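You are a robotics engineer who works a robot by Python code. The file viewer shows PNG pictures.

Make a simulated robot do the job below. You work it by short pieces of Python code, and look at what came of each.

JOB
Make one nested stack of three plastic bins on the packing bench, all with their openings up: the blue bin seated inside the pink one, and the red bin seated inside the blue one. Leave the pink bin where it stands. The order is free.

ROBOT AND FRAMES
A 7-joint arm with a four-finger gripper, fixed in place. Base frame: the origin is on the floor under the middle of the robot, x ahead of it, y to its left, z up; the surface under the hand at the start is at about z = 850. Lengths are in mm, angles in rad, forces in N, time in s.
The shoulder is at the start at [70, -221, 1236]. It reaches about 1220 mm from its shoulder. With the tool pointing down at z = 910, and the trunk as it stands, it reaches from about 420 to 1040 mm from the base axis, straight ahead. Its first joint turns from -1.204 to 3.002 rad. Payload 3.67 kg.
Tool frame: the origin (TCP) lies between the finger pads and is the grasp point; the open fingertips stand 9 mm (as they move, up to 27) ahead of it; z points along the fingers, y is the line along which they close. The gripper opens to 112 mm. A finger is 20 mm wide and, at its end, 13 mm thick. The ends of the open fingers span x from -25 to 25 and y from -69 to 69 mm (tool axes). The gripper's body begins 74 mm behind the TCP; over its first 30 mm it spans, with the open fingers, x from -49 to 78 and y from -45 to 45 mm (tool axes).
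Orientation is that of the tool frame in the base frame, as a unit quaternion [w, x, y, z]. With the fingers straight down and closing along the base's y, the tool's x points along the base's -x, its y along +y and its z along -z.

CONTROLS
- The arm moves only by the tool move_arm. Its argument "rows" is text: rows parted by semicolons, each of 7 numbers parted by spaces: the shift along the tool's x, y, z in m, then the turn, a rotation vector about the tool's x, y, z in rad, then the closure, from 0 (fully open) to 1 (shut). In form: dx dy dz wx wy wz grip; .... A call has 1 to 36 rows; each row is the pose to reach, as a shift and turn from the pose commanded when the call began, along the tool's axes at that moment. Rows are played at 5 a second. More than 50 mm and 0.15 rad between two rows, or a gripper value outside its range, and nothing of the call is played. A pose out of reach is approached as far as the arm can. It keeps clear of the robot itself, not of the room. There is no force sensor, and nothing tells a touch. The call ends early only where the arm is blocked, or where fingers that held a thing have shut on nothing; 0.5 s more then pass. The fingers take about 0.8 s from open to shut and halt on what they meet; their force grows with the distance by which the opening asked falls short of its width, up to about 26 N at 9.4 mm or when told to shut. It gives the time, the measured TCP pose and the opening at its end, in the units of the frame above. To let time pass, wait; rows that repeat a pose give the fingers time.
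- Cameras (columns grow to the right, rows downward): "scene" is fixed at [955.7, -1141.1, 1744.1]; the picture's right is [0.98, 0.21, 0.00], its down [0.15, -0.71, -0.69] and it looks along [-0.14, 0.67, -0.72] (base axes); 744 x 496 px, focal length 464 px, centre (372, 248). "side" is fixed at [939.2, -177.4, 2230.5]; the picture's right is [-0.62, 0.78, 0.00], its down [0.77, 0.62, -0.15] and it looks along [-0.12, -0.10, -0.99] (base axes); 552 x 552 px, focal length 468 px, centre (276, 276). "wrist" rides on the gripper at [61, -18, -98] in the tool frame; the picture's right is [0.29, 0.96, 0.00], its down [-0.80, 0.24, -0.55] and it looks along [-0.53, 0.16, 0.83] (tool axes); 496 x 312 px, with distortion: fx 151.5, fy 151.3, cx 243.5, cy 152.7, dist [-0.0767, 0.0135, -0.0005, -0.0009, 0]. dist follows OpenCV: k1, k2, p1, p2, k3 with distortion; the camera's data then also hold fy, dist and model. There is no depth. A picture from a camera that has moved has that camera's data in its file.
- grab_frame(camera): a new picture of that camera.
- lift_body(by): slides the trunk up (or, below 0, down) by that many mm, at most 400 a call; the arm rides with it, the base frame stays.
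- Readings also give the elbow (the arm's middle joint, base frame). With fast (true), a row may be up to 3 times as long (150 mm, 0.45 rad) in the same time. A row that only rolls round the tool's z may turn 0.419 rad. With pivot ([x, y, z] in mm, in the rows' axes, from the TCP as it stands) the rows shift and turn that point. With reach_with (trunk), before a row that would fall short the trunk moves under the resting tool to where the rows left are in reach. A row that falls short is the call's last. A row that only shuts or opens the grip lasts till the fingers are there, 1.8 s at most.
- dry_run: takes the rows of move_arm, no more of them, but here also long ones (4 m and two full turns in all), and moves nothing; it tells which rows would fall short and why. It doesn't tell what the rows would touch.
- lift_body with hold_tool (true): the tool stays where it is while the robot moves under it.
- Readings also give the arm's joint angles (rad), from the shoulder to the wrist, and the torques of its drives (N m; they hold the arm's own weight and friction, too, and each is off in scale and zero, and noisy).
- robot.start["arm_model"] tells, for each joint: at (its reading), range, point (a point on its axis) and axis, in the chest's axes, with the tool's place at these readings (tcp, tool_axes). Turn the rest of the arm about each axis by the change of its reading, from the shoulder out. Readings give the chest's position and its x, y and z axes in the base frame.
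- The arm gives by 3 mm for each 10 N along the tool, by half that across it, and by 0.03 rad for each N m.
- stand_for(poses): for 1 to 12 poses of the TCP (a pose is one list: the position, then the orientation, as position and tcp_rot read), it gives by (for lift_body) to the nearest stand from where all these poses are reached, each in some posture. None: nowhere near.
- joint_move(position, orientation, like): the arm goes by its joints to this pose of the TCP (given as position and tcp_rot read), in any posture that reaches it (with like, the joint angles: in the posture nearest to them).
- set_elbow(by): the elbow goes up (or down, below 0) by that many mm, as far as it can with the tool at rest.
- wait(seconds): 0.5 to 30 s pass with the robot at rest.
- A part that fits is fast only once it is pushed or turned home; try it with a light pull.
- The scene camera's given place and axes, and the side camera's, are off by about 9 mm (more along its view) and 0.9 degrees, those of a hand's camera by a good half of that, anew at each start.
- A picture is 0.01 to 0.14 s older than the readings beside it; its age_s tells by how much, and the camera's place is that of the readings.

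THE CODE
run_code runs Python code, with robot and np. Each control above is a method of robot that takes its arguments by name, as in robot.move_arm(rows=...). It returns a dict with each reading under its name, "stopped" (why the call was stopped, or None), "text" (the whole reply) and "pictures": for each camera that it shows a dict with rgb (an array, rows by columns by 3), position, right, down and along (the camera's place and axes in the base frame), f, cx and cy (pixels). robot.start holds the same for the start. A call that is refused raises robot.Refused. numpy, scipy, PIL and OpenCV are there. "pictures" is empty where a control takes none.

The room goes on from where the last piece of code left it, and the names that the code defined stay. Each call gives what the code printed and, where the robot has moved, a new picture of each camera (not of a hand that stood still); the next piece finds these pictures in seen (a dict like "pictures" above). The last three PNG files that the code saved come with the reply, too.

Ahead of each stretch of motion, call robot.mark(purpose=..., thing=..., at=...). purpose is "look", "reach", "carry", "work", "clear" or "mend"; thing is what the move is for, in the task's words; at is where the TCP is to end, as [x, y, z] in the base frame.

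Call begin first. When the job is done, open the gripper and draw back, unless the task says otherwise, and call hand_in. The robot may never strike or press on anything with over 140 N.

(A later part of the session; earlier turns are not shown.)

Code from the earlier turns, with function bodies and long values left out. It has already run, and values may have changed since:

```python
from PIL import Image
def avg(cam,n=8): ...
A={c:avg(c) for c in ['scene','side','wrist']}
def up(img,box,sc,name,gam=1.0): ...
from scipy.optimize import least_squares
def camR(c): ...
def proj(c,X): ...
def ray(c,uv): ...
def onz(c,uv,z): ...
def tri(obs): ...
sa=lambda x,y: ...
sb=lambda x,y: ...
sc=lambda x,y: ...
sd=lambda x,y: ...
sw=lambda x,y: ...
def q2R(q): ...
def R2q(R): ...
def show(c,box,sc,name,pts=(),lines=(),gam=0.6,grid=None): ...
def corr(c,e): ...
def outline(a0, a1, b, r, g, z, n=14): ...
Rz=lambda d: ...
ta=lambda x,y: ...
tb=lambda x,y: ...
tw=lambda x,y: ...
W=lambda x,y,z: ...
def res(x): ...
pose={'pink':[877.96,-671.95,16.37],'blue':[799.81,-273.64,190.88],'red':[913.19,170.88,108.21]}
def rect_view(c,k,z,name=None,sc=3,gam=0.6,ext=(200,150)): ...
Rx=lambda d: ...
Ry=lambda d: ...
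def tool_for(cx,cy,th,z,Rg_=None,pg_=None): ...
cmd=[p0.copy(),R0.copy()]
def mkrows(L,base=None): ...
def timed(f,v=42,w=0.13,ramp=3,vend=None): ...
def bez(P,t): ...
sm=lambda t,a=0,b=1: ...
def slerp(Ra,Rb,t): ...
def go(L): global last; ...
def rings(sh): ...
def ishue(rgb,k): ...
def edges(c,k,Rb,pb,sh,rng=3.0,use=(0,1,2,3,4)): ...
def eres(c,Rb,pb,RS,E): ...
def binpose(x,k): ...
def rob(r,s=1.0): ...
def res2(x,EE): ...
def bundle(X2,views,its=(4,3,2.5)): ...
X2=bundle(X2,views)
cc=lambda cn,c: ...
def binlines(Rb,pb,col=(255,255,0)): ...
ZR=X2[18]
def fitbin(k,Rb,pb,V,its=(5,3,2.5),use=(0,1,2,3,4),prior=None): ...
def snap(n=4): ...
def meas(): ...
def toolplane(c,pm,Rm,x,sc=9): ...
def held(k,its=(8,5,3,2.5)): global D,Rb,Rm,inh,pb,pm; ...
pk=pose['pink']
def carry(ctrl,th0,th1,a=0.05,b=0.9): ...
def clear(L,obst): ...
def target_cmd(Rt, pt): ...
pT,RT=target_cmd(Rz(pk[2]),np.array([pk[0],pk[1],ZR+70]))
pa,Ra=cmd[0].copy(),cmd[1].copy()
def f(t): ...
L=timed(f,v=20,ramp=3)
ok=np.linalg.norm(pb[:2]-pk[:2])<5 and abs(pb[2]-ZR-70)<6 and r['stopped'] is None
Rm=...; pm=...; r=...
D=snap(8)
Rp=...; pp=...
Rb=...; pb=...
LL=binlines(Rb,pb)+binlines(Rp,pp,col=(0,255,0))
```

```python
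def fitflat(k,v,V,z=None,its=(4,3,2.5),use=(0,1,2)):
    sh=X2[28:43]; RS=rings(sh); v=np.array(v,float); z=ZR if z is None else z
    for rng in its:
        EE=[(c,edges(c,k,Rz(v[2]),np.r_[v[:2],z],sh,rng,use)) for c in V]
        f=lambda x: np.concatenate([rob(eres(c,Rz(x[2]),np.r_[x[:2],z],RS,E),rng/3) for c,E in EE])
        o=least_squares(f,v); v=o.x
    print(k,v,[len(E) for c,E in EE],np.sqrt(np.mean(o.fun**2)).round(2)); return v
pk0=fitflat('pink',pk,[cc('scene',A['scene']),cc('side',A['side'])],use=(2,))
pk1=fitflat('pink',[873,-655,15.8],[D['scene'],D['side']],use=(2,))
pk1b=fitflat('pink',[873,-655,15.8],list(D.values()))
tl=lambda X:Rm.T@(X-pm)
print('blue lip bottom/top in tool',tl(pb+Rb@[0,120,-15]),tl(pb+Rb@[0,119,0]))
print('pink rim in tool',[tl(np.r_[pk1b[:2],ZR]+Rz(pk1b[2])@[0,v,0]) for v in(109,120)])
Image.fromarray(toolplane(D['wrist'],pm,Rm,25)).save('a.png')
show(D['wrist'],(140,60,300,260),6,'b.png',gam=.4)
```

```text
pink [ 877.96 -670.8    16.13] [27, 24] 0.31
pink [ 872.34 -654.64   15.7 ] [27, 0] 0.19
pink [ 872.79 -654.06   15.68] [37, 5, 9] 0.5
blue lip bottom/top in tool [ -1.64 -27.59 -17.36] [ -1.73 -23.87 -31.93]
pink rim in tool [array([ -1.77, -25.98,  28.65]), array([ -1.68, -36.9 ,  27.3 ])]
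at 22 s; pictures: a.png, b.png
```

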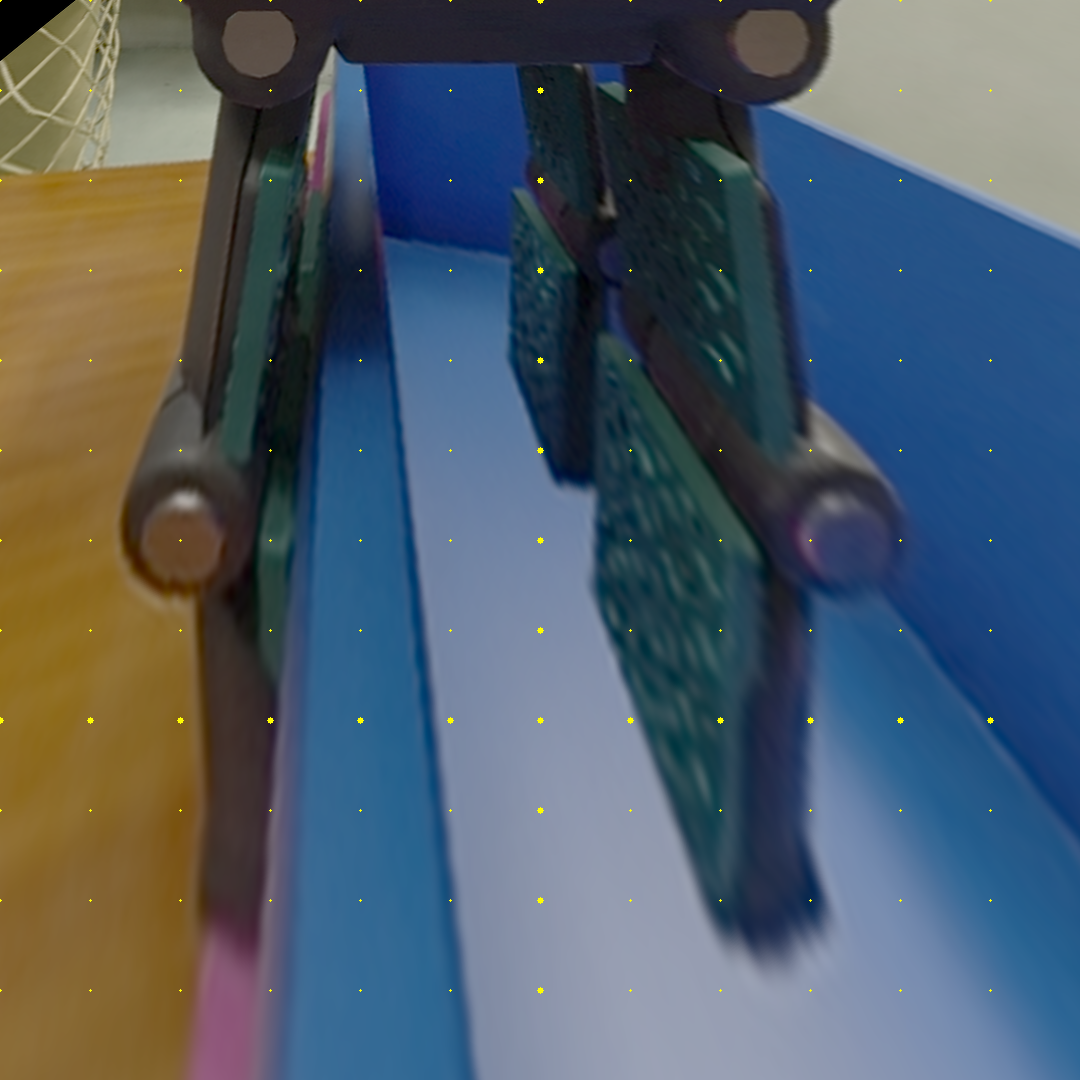

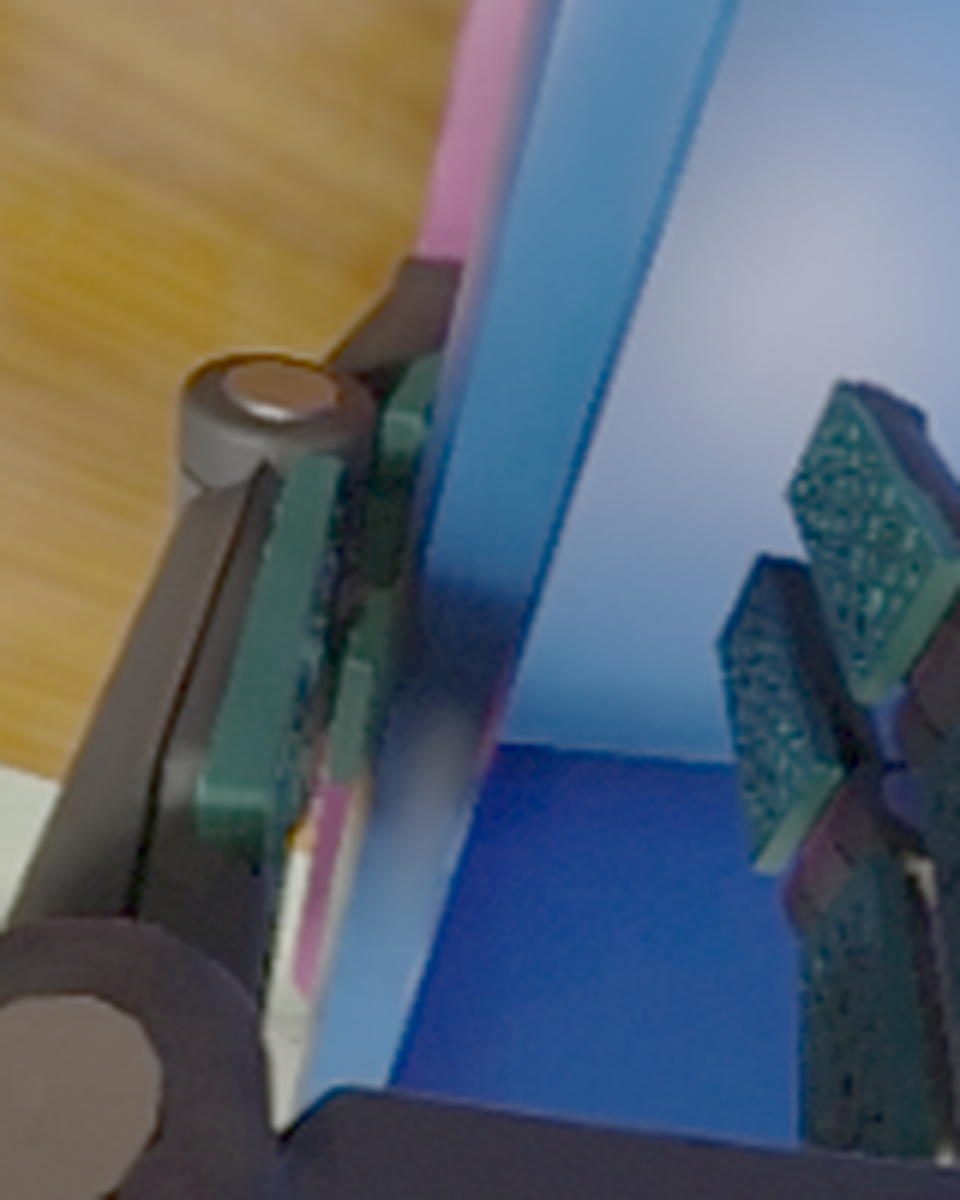

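```python
dv=np.r_[pk0[:2]-pk1[:2],0]
pa,Ra=cmd[0].copy(),cmd[1].copy()
robot.mark(purpose='mend',thing='pink bin',at=(pa+dv).tolist())
r=go([(pa+dv*t,Ra,0.58) for t in(0.2,0.55,0.85,1)])
D=snap(); pm,Rm=meas()
pk2=fitflat('pink',pk0,[D['scene'],D['side']],its=(8,5,3,2.5),use=(2,))
Rb,pb=fitbin('blue',Rb,pb+dv,list(D.values()),its=(6,4,3,2.5,2.5),use=(0,1,3,4))
if np.linalg.norm(pk2[:2]-pk0[:2])<5:
    pa,Ra=cmd[0].copy(),cmd[1].copy()
    led=np.array([0,-23.3,-20]); vout=Rz(pk[2])[:,1]
    L=[]
    for t,up_,out in((0.12,4,0),(0.45,6,2),(0.8,6,6),(1,6,9)):
        R=Ra@Rx(16*t); L.append((pa+Ra@led-R@led+[0,0,up_]+vout*out,R,0.58))
    robot.mark(purpose='clear',thing='blue bin',at=L[-1][0].tolist())
    r=go(L)
    D=snap(); pm,Rm=meas()
    pk2=fitflat('pink',pk0,[D['scene'],D['side']],its=(8,5,3,2.5),use=(2,))
    for dz in (20,30,40,50):
        Rb,pb=fitbin('blue',Rz(pk2[2]),np.array([pk2[0],pk2[1],ZR+dz]),list(D.values()),its=(6,4,3,2.5,2.5),use=(0,1,3,4))
show(D['wrist'],(0,0,496,312),3,'a.png',gam=.5)
show(D['scene'],(260,200,540,450),4.5,'b.png')
```

```text
4 rows
clock: 22.9
position: [855.1, -583.9, 1024.5]
tcp_rot: [0.059, 0.988, 0.142, 0.008]
opening: 47.7
joint angles: [1.977, -0.063, -0.904, 1.271, 0.888, -1.04, 1.953]
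joint torques: [52.9, -2.65, -12.91, -9.25, -0.31, 0.94, 0.19]
elbow: [559.3, -218.9, 1421.8]
joints allow a turn about the tool's z of: [1.047, -5.934]
trunk travel left (down, up): [-684.0, 156.0]
chest position: [-1.2, -0.4, 1235.0]
chest axes: [[1.0, 0.0002, 0.0002], [-0.0002, 1.0, 0.0002], [-0.0002, -0.0002, 1.0]]
err [-0.03  1.56  3.81] [ 0.36  0.26 -0.44]
pink [ 879.27 -667.76   16.78] [27, 17] 0.28
blue pos [ 880.91 -671.53 1047.39] yaw,pitch,roll [16.77 -0.11  3.34] [196, 151, 74] rms 0.45
4 rows
clock: 24.1
position: [851.7, -570.8, 1020.1]
tcp_rot: [-0.074, 0.987, 0.139, -0.015]
opening: 46.5
joint angles: [1.97, 0.049, -0.846, 1.152, 0.895, -1.286, 1.96]
joint torques: [59.29, -6.22, -12.14, -11.86, 0.18, -0.47, 0.13]
elbow: [556.4, -272.3, 1413.1]
joints allow a turn about the tool's z of: [1.047, -5.76]
trunk travel left (down, up): [-684.0, 156.0]
chest position: [0.5, -0.6, 1236.5]
chest axes: [[1.0, 0.0001, -0.0005], [-0.0001, 1.0, 0.0007], [0.0005, -0.0007, 1.0]]
err [ 0.64  0.58 -0.19] [-0.17 -0.29 -0.14]
pink [ 876.99 -661.43   16.94] [27, 0] 0.17
blue pos [ 880.08 -665.15 1050.31] yaw,pitch,roll [16.96  0.32  3.52] [189, 139, 80] rms 0.45
blue pos [ 880.08 -665.16 1050.44] yaw,pitch,roll [16.96  0.26  3.52] [190, 152, 81] rms 0.45
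blue pos [ 880.08 -665.16 1050.45] yaw,pitch,roll [16.96  0.26  3.52] [190, 152, 81] rms 0.45
blue pos [ 880.08 -665.16 1050.45] yaw,pitch,roll [16.96  0.26  3.52] [190, 152, 81] rms 0.45
at 24 s; pictures: scene, wrist, side, a.png, b.png
```

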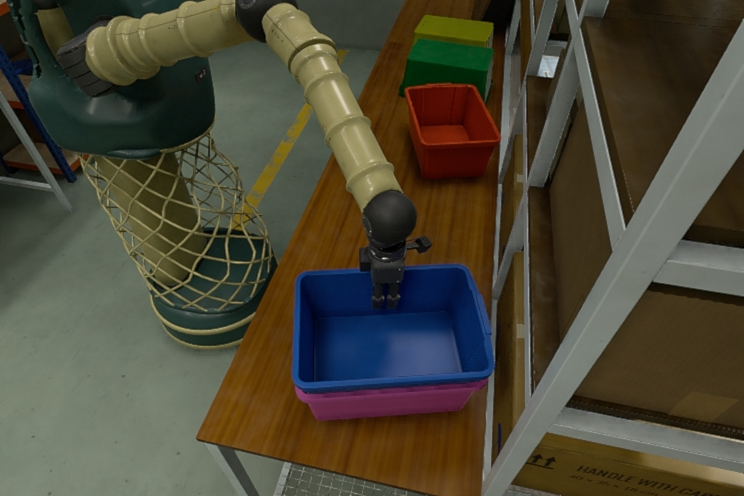

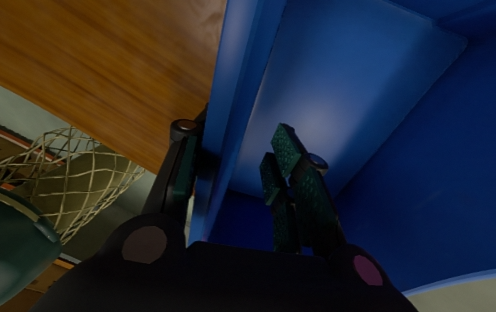

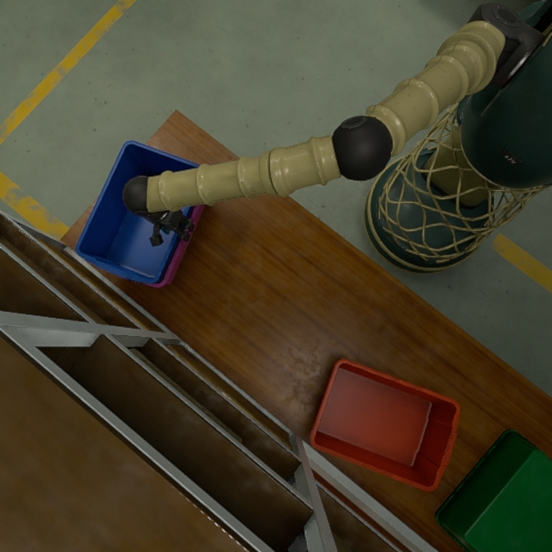

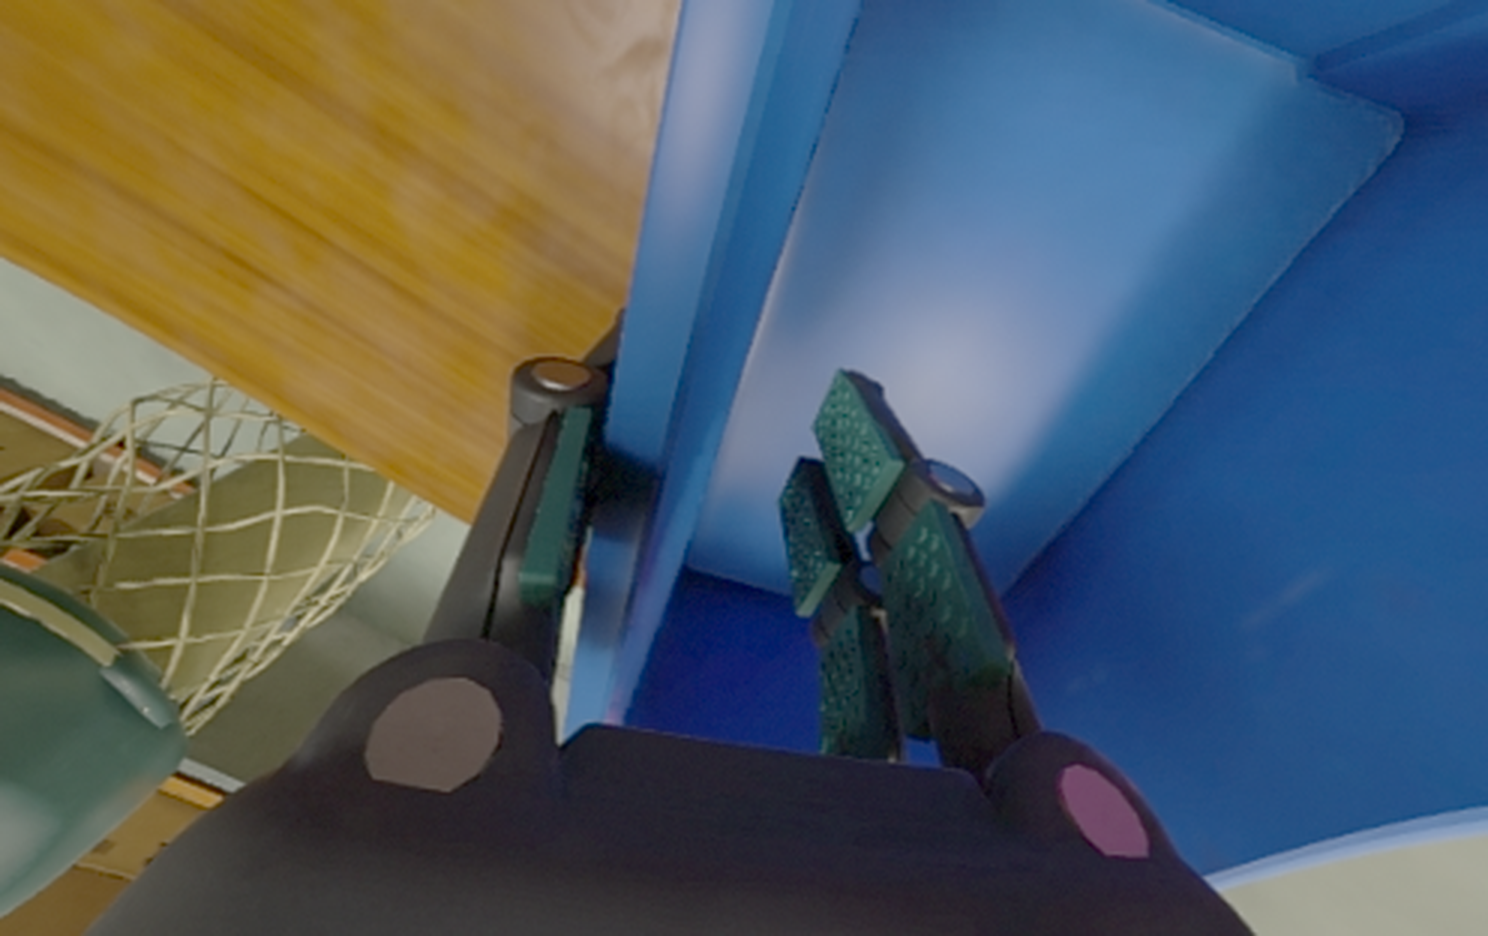

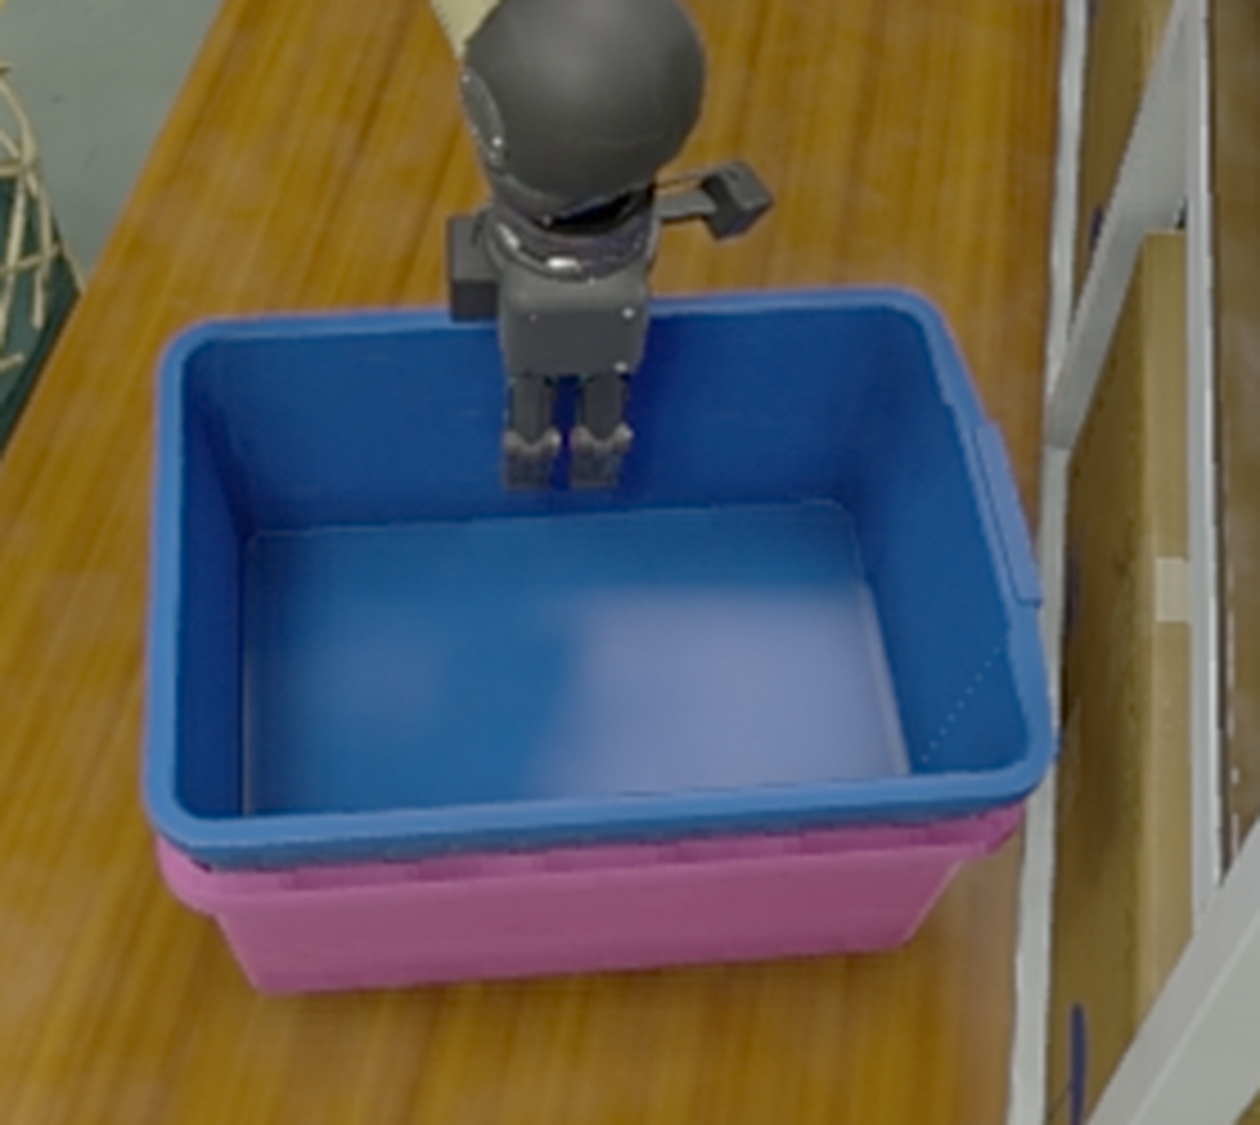

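```python
print('blue lip bottom/top in tool',tl(pb+Rb@[0,120,-15]),tl(pb+Rb@[0,119,0]))
pP=np.r_[pk2[:2],ZR]; RP=Rz(pk2[2])
print('pink rim in tool',[tl(pP+RP@[0,v,z]) for v,z in((109,0),(120,0),(121,-15))])
for nm,q in dict(ledge=[0,-23.3,-19],tip_in=[0,-23.3,27],tip_out=[0,-36,27],tcp=[0,0,0]).items():
    print(nm,RP.T@(pm+Rm@q-pP))
print('blue lip in pink',RP.T@(pb+Rb@[0,120,-15]-pP),'centre',RP.T@(pb-pP))
D=snap(10)
T=np.array([[x,y,26] for x in(-25,25) for y in(-23.3,-36)],float)@Rm.T+pm
show(D['side'],(150,190,220,270),14,'a.png',T,binlines(RP,pP,(0,255,0))[:1],gam=.5)
Image.fromarray(toolplane(D['wrist'],pm,Rm,25)).save('b.png')
```

```text
blue lip bottom/top in tool [ -0.97 -25.32 -19.15] [ -1.01 -25.66 -34.18]
pink rim in tool [array([ -2.2 , -10.76,  28.37]), array([ -2.36, -21.63,  30.03]), array([ -2.24, -20.36,  45.01])]
ledge [  2.72 114.24  48.7 ]
tip_in [  2.41 121.16   3.22]
tip_out [  2.62 133.71   5.13]
tcp [ 2.21 94.06 26.41]
blue lip in pink [  1.78 116.22  49.16] centre [ 1.87 -4.47 56.76]
at 24 s; pictures: a.png, b.png
```

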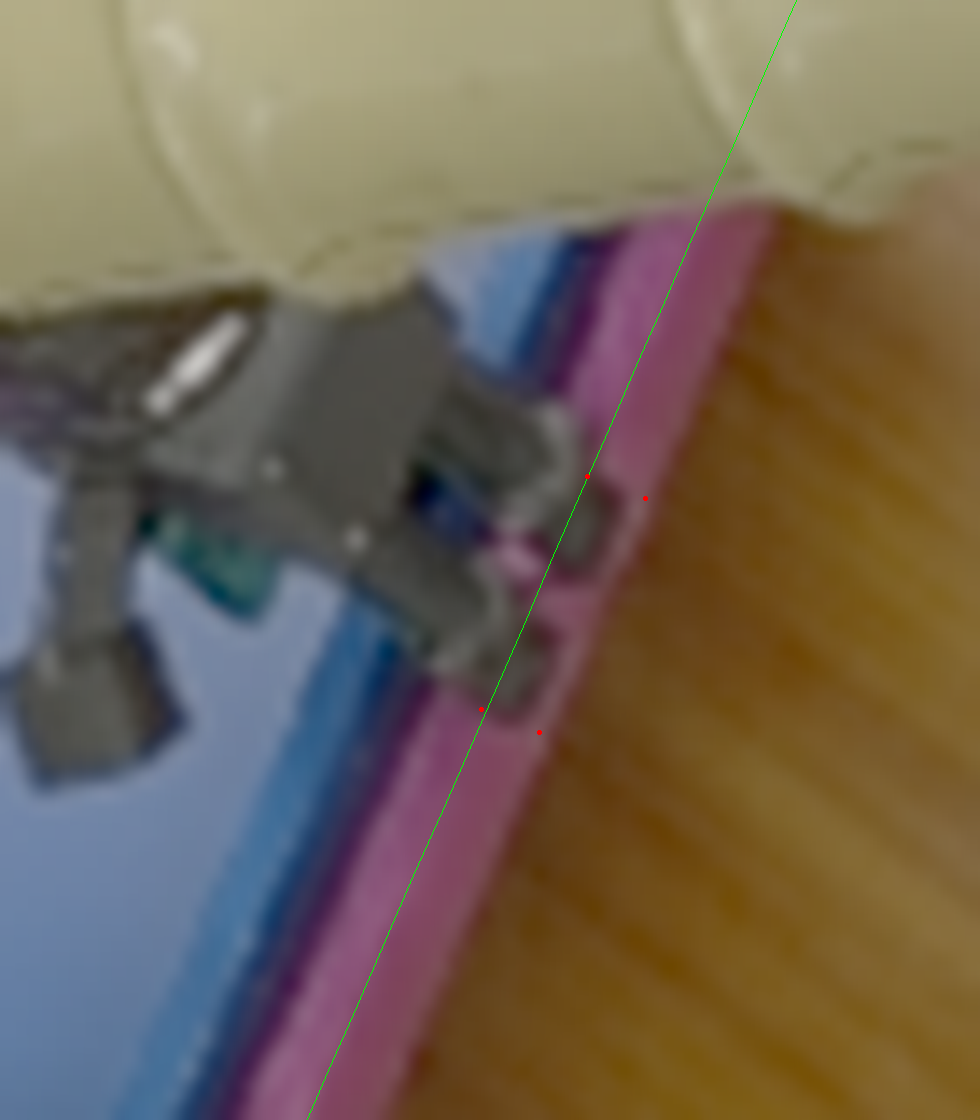

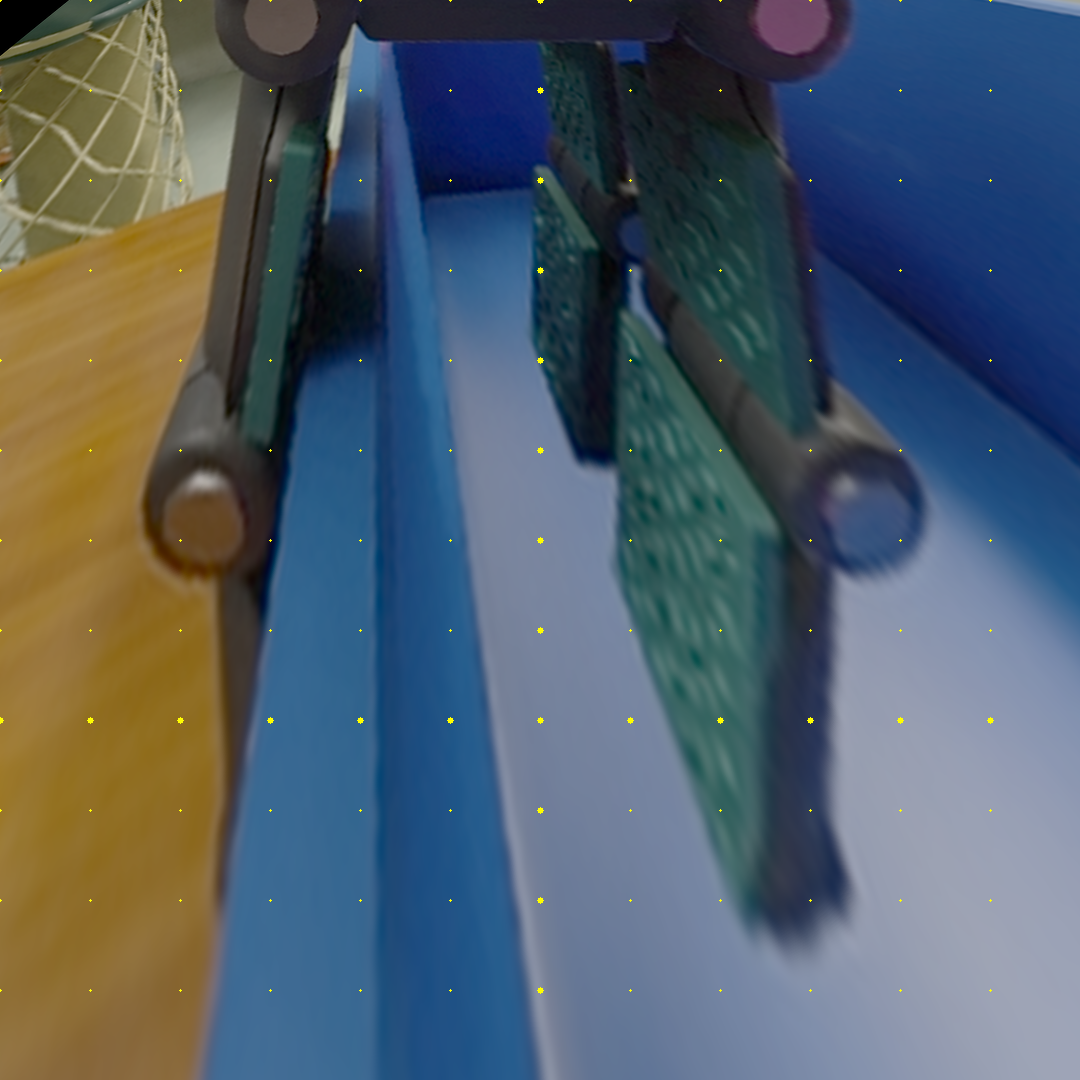

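```python
pa,Ra=cmd[0].copy(),cmd[1].copy()
led=np.array([0,-23.3,-19]); vout=Rz(pk[2])[:,1]
L=[]
for t,out in((0.1,-3),(0.4,-7),(0.8,-9),(1,-9)):
    R=Ra@Rx(11*t); L.append((pa+Ra@led-R@led+vout*out,R,0.58))
robot.mark(purpose='mend',thing='blue bin',at=L[-1][0].tolist())
r=go(L)
def state(k='blue',dzs=(28,50),z0=None):
    global D,pm,Rm,pk2,Rb,pb,pP,RP
    D=snap(); pm,Rm=meas(); z0=ZR if z0 is None else z0
    pk2=fitflat('pink',pk0,[D['scene'],D['side']],its=(8,5,3,2.5),use=(2,))
    pP=np.r_[pk2[:2],z0]; RP=Rz(pk2[2])
    for dz in dzs:
        Rb,pb=fitbin(k,Rz(pk2[2]),np.array([pk2[0],pk2[1],z0+dz]),list(D.values()),its=(6,4,3,2.5,2.5),use=(0,1,3,4))
    h=last['opening']/2
    for nm,q in dict(ledge=[0,-h,-19],tip_in=[0,-h,27],tcp=[0,0,0]).items(): print(nm,RP.T@(pm+Rm@q-pP))
    print('lip',RP.T@(pb+Rb@[0,120,-15]-pP),'centre',RP.T@(pb-pP))
    show(D['wrist'],(0,0,496,312),3,'a.png',gam=.5)
    show(D['scene'],(260,200,540,450),4.5,'b.png')
state()
```

```text
4 rows
clock: 25.3
position: [852.7, -577.1, 1019.3]
tcp_rot: [-0.171, 0.975, 0.136, -0.027]
opening: 46.9
joint angles: [1.941, 0.161, -0.787, 1.012, 0.89, -1.473, 1.991]
joint torques: [56.3, -7.47, -9.99, -11.19, 0.37, -0.53, 0.18]
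elbow: [555.0, -332.0, 1396.4]
joints allow a turn about the tool's z of: [1.047, -5.585]
trunk travel left (down, up): [-684.0, 156.0]
chest position: [0.3, -0.6, 1236.5]
chest axes: [[1.0, 0.0001, -0.0003], [-0.0001, 1.0, 0.0008], [0.0003, -0.0008, 1.0]]
err [ 0.43 -1.53  2.44] [ 0.13 -0.11 -0.02]
pink [ 880.29 -671.33   16.46] [27, 22] 0.35
blue pos [ 880.4  -670.67 1019.09] yaw,pitch,roll [16.32 -0.38  0.31] [186, 109, 81] rms 0.46
blue pos [ 877.13 -657.56 1022.92] yaw,pitch,roll [16.73  0.08 -4.34] [133, 99, 41] rms 0.59
ledge [  0.53 113.75  51.47]
tip_in [  0.4  129.44   8.23]
tcp [ 0.23 98.19 25.61]
lip [  0.26 132.62   5.19] centre [ 0.87 14.1  29.23]
at 25 s; pictures: scene, wrist, side, a.png, b.png
```

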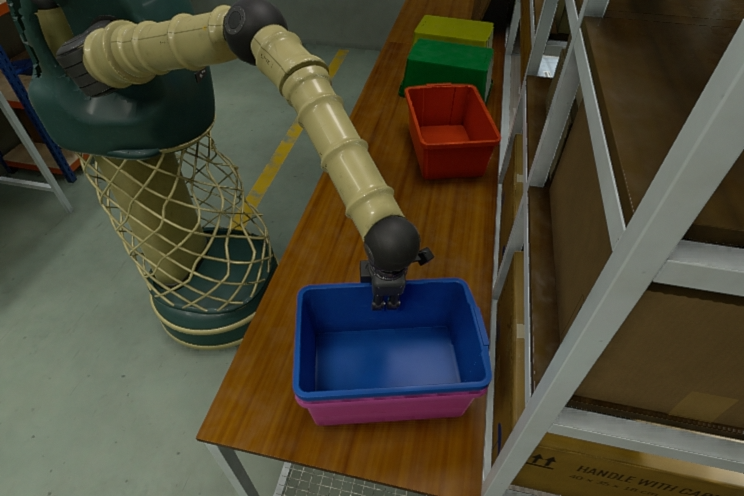

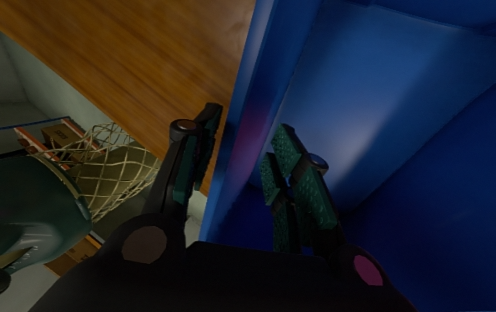

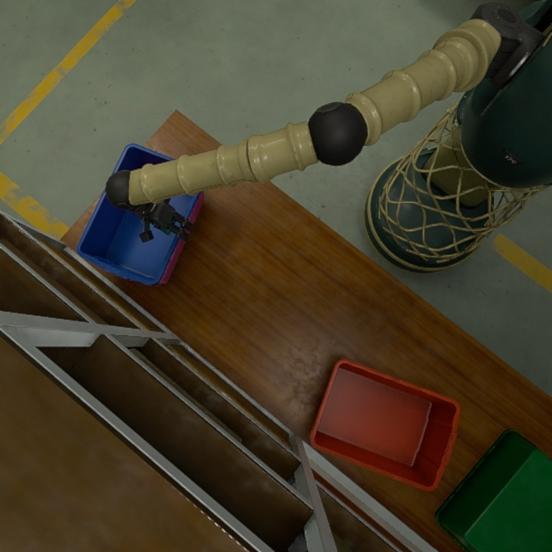

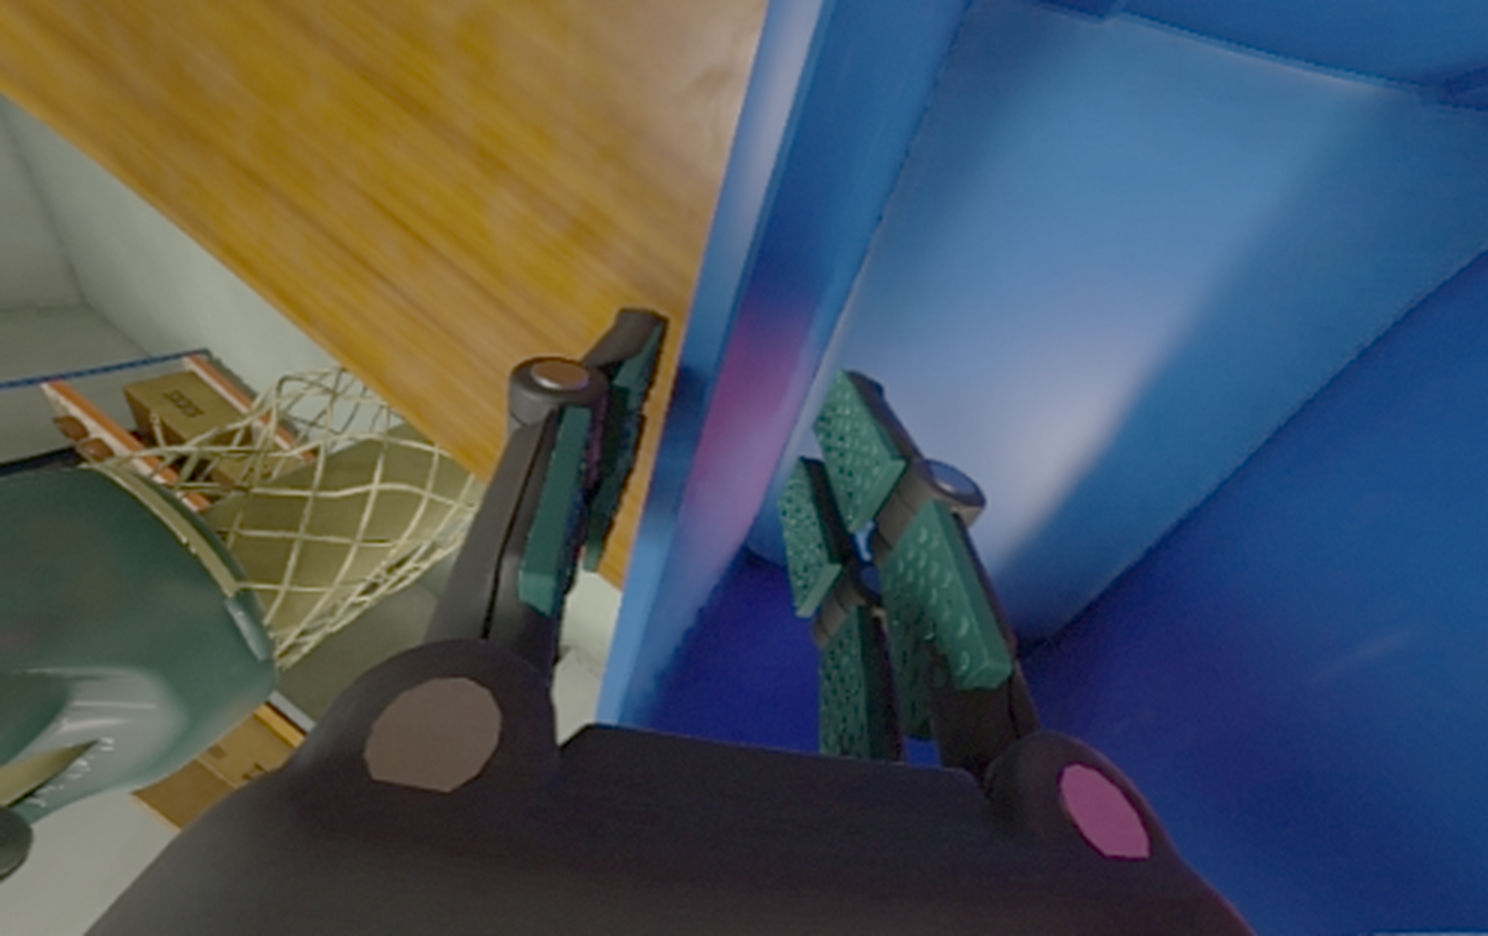

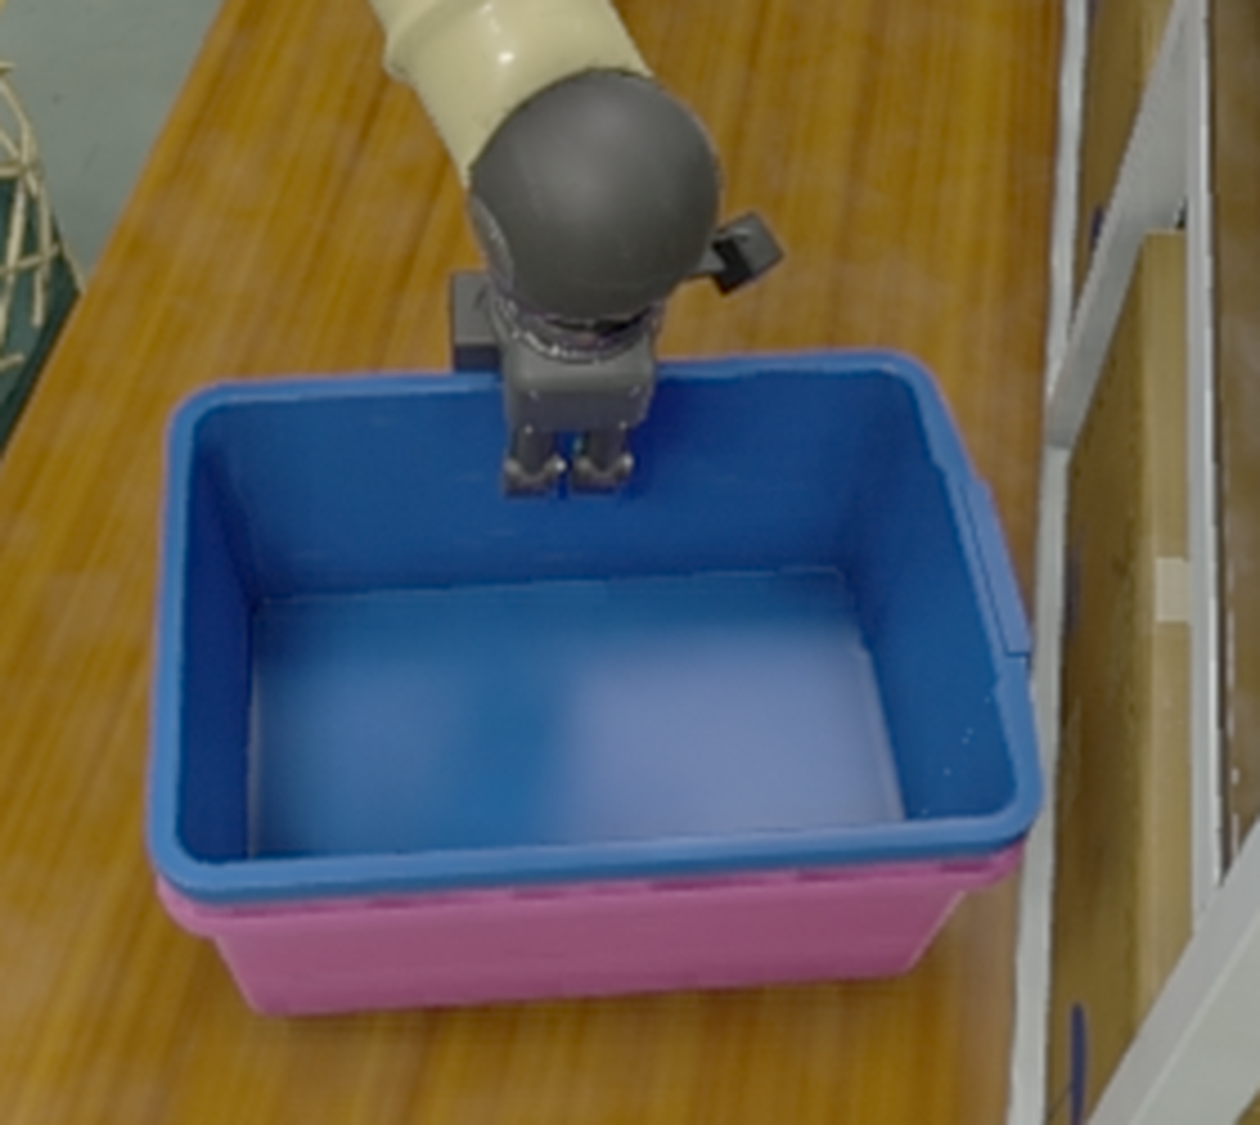

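```python
ZB=1019.1
Rg=np.diag([1.,-1,-1])@Rx(-7); pg=np.array([2,105.7,-43.5])
pG,RG=tool_for(*pose['red'],ZR)
pA=pG-95*RG[:,2]
pa,Ra=cmd[0].copy(),cmd[1].copy()
ctrl=[pa,pa+[2,-8,110],pa+[-5,10,150],[805,-200,1130],pA-100*RG[:,2]+[0,-25,0],pA-55*RG[:,2],pA]
L=timed(lambda t:(bez(ctrl,t),slerp(Ra,RG,sm(t,0.03,.85)),0.58-0.05*sm(t,0,.3)),v=46,ramp=3)
for p,R,g in L[:5]: print([RP.T@(p+R@[0,y,27]-pP) for y in(-23,23,36)])
n=3
print(robot.dry_run(rows=mkrows(L))['text'])
robot.mark(purpose='reach',thing='red bin',at=pG.tolist())
r=go(L)
D=snap(8); pm,Rm=meas()
Rb_,pb_=fitbin('blue',Rz(pk2[2]),np.array([pk2[0],pk2[1],ZB]),[D['scene'],D['side']],its=(3,2.5,2.5),use=(0,3,4))
rd=fitflat('red',pose['red'],[D['wrist']],its=(6,4,3,2.5),use=(0,1,2,3,4))
rd2=fitflat('red',pose['red'],[D['scene'],D['side']],its=(3,2.5),use=(0,1,2,3,4))
show(D['wrist'],(0,0,496,312),3,'a.png',(),binlines(Rz(rd[2]),np.r_[rd[:2],ZR]))
```

```text
[array([  0.43, 129.72,  20.3 ]), array([-0.07, 86.44,  4.71]), array([-0.21, 74.21,  0.3 ])]
[array([  0.34, 131.56,  49.59]), array([ 0.52, 88.24, 34.14]), array([ 0.58, 75.99, 29.77])]
[array([  1.22, 153.39,  85.17]), array([  5.99, 109.98,  70.74]), array([ 7.33, 97.7 , 66.66])]
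[array([  4.13, 187.7 , 102.15]), array([ 14.42, 144.8 ,  89.11]), array([ 17.33, 132.68,  85.43])]
[array([  8.44, 226.88, 111.14]), array([ 24.11, 185.19,  99.62]), array([ 28.54, 173.41,  96.37])]
every row is in reach
21 rows
clock: 30.7
position: [801.1, 140.0, 1045.3]
tcp_rot: [0.035, 0.586, 0.808, 0.048]
opening: 51.7
joint angles: [2.337, -0.264, 0.41, 1.477, -0.209, -0.728, 1.864]
joint torques: [48.88, 14.18, 3.01, -14.05, -0.01, 0.35, 0.14]
elbow: [451.7, -70.8, 1557.5]
joints allow a turn about the tool's z of: [0.175, -5.411]
trunk travel left (down, up): [-684.0, 156.0]
chest position: [0.7, 0.2, 1236.4]
chest axes: [[1.0, 0.0, -0.0002], [0.0, 1.0, 0.0001], [0.0002, -0.0001, 1.0]]
err [0.43 0.94 0.82] [ 0.19 -0.03  0.13]
blue pos [ 881.04 -671.7  1020.08] yaw,pitch,roll [16.41 -0.13  0.31] [190, 174] rms 0.34
red [912.86 172.42 108.57] [124] 0.48
red [912.43 174.06 108.26] [157, 169] 0.41
at 31 s; pictures: scene, wrist, side, a.png
```

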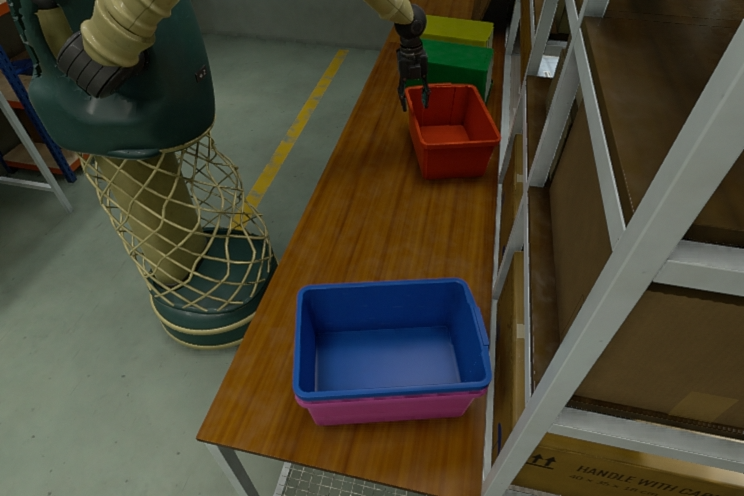

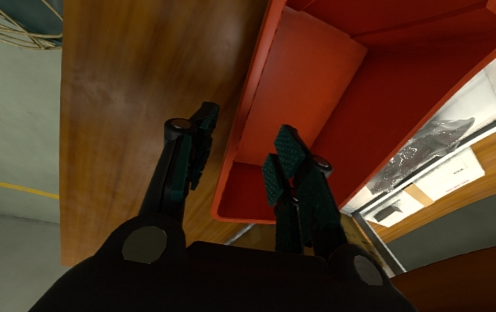

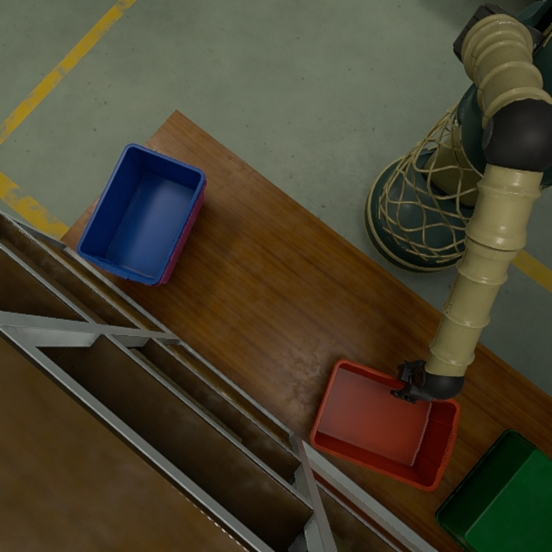

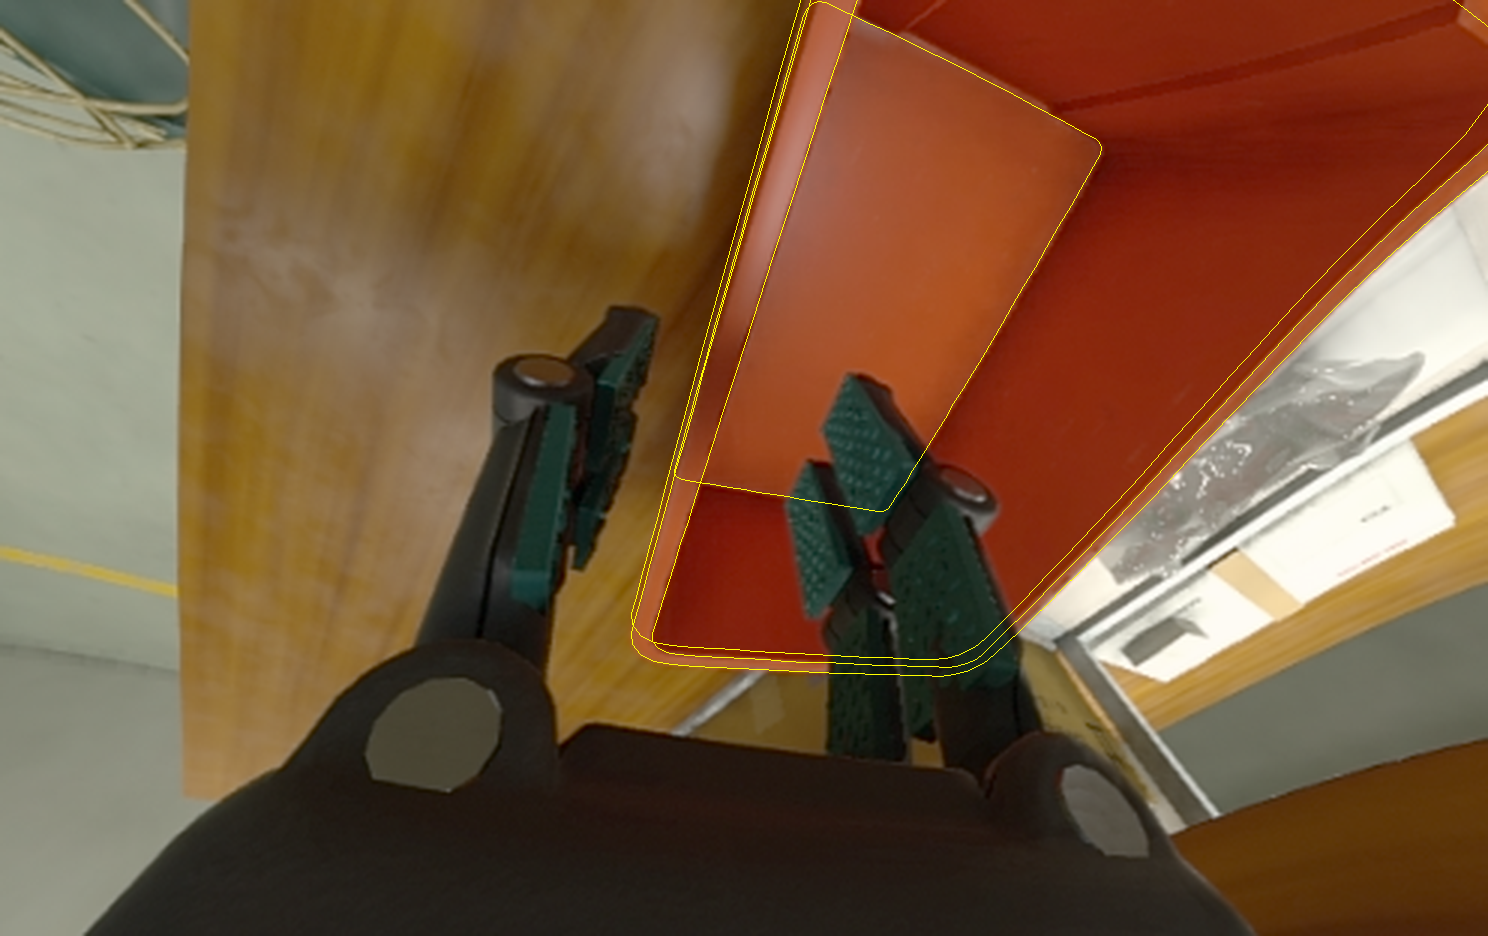

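```python
pose['red']=[912.7,173.0,108.45]
pG,RG=tool_for(*pose['red'],ZR)
pa,Ra=cmd[0].copy(),cmd[1].copy()
st=np.array([880.5,-671.3,16.4]); ZB=1019.5
chk=[(pG,RG,.5)]+[(*tool_for(*v),.5) for v in ((900,165,108,ZR+90),(850,0,90,ZR+200),(835,-300,55,ZR+220),(*st,ZB+165),(*st,ZB+72))]
t=robot.dry_run(rows=mkrows(chk))['text']; print(t)
if 'every row' in t:
    L=timed(lambda t:(pa+(pG-pa)*t,slerp(Ra,RG,t),0.53+0.07*sm(t,.3,1)),v=28,ramp=2)
    L+=[(pG,RG,0.8),(pG,RG,1.0)]
    r=go(L)
    inh=(Rg.T,-Rg.T@pg)
    held('red',its=(4,3,2.5))
    Rg=inh[0].T.copy(); pg=-inh[0].T@inh[1]
    ctrl=[pb,pb+[-5,-2,150],[800,80,1230],[800,-330,1215],[st[0]-10,st[1]+8,1240],[st[0],st[1],ZB+163]]
    L=timed(carry(ctrl,108.45,st[2],a=0.2,b=0.9),v=42,w=0.13,ramp=4)
    clear(L,[(st,ZB)])
    print(len(L),robot.dry_run(rows=mkrows(L))['text'])
    show(D['wrist'],(0,0,496,312),3,'a.png',(),binlines(Rb,pb))
```

```text
every row is in reach
7 rows
clock: 33.0
position: [812.5, 141.3, 950.1]
tcp_rot: [0.034, 0.582, 0.811, 0.048]
opening: 2.3
joint angles: [2.189, -0.272, 0.394, 1.433, -0.305, -0.644, 1.918]
joint torques: [51.9, 11.25, 3.34, -12.31, 0.0, 0.23, 0.27]
elbow: [496.1, -66.1, 1496.3]
joints allow a turn about the tool's z of: [0.349, -5.411]
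trunk travel left (down, up): [-684.0, 156.0]
chest position: [0.9, 0.1, 1235.9]
chest axes: [[1.0, 0.0, -0.0004], [0.0, 1.0, 0.0002], [0.0004, -0.0002, 1.0]]
err [ 0.7  -0.15 -0.09] [ 0.26  0.07 -0.22]
red pos [913.3  175.77 991.81] yaw,pitch,roll [108.57   0.01   0.12] [124, 162, 55] rms 0.48
tool in bin [-6.87  0.06 -0.1 ] [ -0.56 106.44 -41.94]
[811.26 141.12 960.5 ] [ 912.01  175.17 1002.69] 108 xmax 1073.0 [np.float64(508.0)]
[809.06 139.2  980.94] [ 909.81  173.25 1023.11] 108 xmax 1071.0 [np.float64(507.0)]
[ 803.26  132.33 1010.53] [ 904.01  166.41 1052.67] 108 xmax 1065.0 [np.float64(502.0)]
[ 792.31  114.48 1045.98] [ 893.08  148.61 1088.04] 108 xmax 1054.0 [np.float64(491.0)]
[ 780.12   87.82 1074.95] [ 880.98  121.74 1116.95] 108 xmax 1042.0 [np.float64(473.0)]
[ 765.98   57.62 1099.26] [ 868.75   85.34 1141.21] 105 xmax 1022.0 [np.float64(451.0)]
[ 752.93   23.6  1118.65] [ 857.79   41.87 1160.59] 100 xmax 1000.0 [np.float64(414.0)]
[ 742.52  -13.32 1133.9 ] [ 848.75   -6.72 1175.84] 93 xmax 977.0 [np.float64(365.0)]
[ 735.59  -52.25 1145.75] [ 841.85  -58.58 1187.69] 86 xmax 971.0 [np.float64(311.0)]
[ 732.42  -92.4  1154.85] [ 837.04 -112.04 1196.79] 79 xmax 982.0 [np.float64(260.0)]
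[ 732.84 -133.12 1161.75] [ 834.15 -165.76 1203.69] 72 xmax 995.0 [np.float64(210.0)]
[ 736.41 -173.94 1166.91] [ 832.94 -218.78 1208.85] 65 xmax 1006.0 [np.float64(164.0)]
[ 742.61 -214.6  1170.67] [ 833.17 -270.54 1212.61] 58 xmax 1015.0 [np.float64(123.0)]
[ 750.91 -254.98 1173.31] [ 834.6  -320.75 1215.25] 52 xmax 1024.0 [np.float64(87.0)]
[ 760.87 -295.03 1175.  ] [ 837.06 -369.36 1216.94] 45 xmax 1032.0 [np.float64(63.0)]
[ 772.12 -334.77 1175.85] [ 840.43 -416.4  1217.79] 40 xmax 1038.0 [np.float64(56.0)]
[ 784.34 -374.23 1175.89] [ 844.61 -461.97 1217.83] 34 xmax 1043.0 [np.float64(56.0)]
[ 797.29 -413.45 1175.06] [ 849.56 -506.18 1217.  ] 29 xmax 1048.0 [np.float64(56.0)]
[ 810.76 -452.46 1173.18] [ 855.28 -549.14 1215.12] 24 xmax 1052.0 [np.float64(54.0)]
[ 824.52 -491.26 1169.77] [ 861.84 -590.94 1211.71] 20 xmax 1056.0 [np.float64(50.0)]
[ 837.16 -526.87 1164.17] [ 868.84 -628.48 1206.11] 17 xmax 1061.0 [np.float64(45.0)]
[ 844.18 -552.67 1156.53] [ 874.78 -654.62 1198.47] 16 xmax 1066.0 [np.float64(37.0)]
[ 848.39 -566.57 1146.97] [ 878.98 -668.52 1188.91] 16 xmax 1070.0 [np.float64(28.0)]
[ 849.91 -569.35 1140.56] [ 880.5 -671.3 1182.5] 16 xmax 1072.0 [np.float64(21.0)]
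24 every row is in reach
at 33 s; pictures: scene, wrist, side, a.png
```

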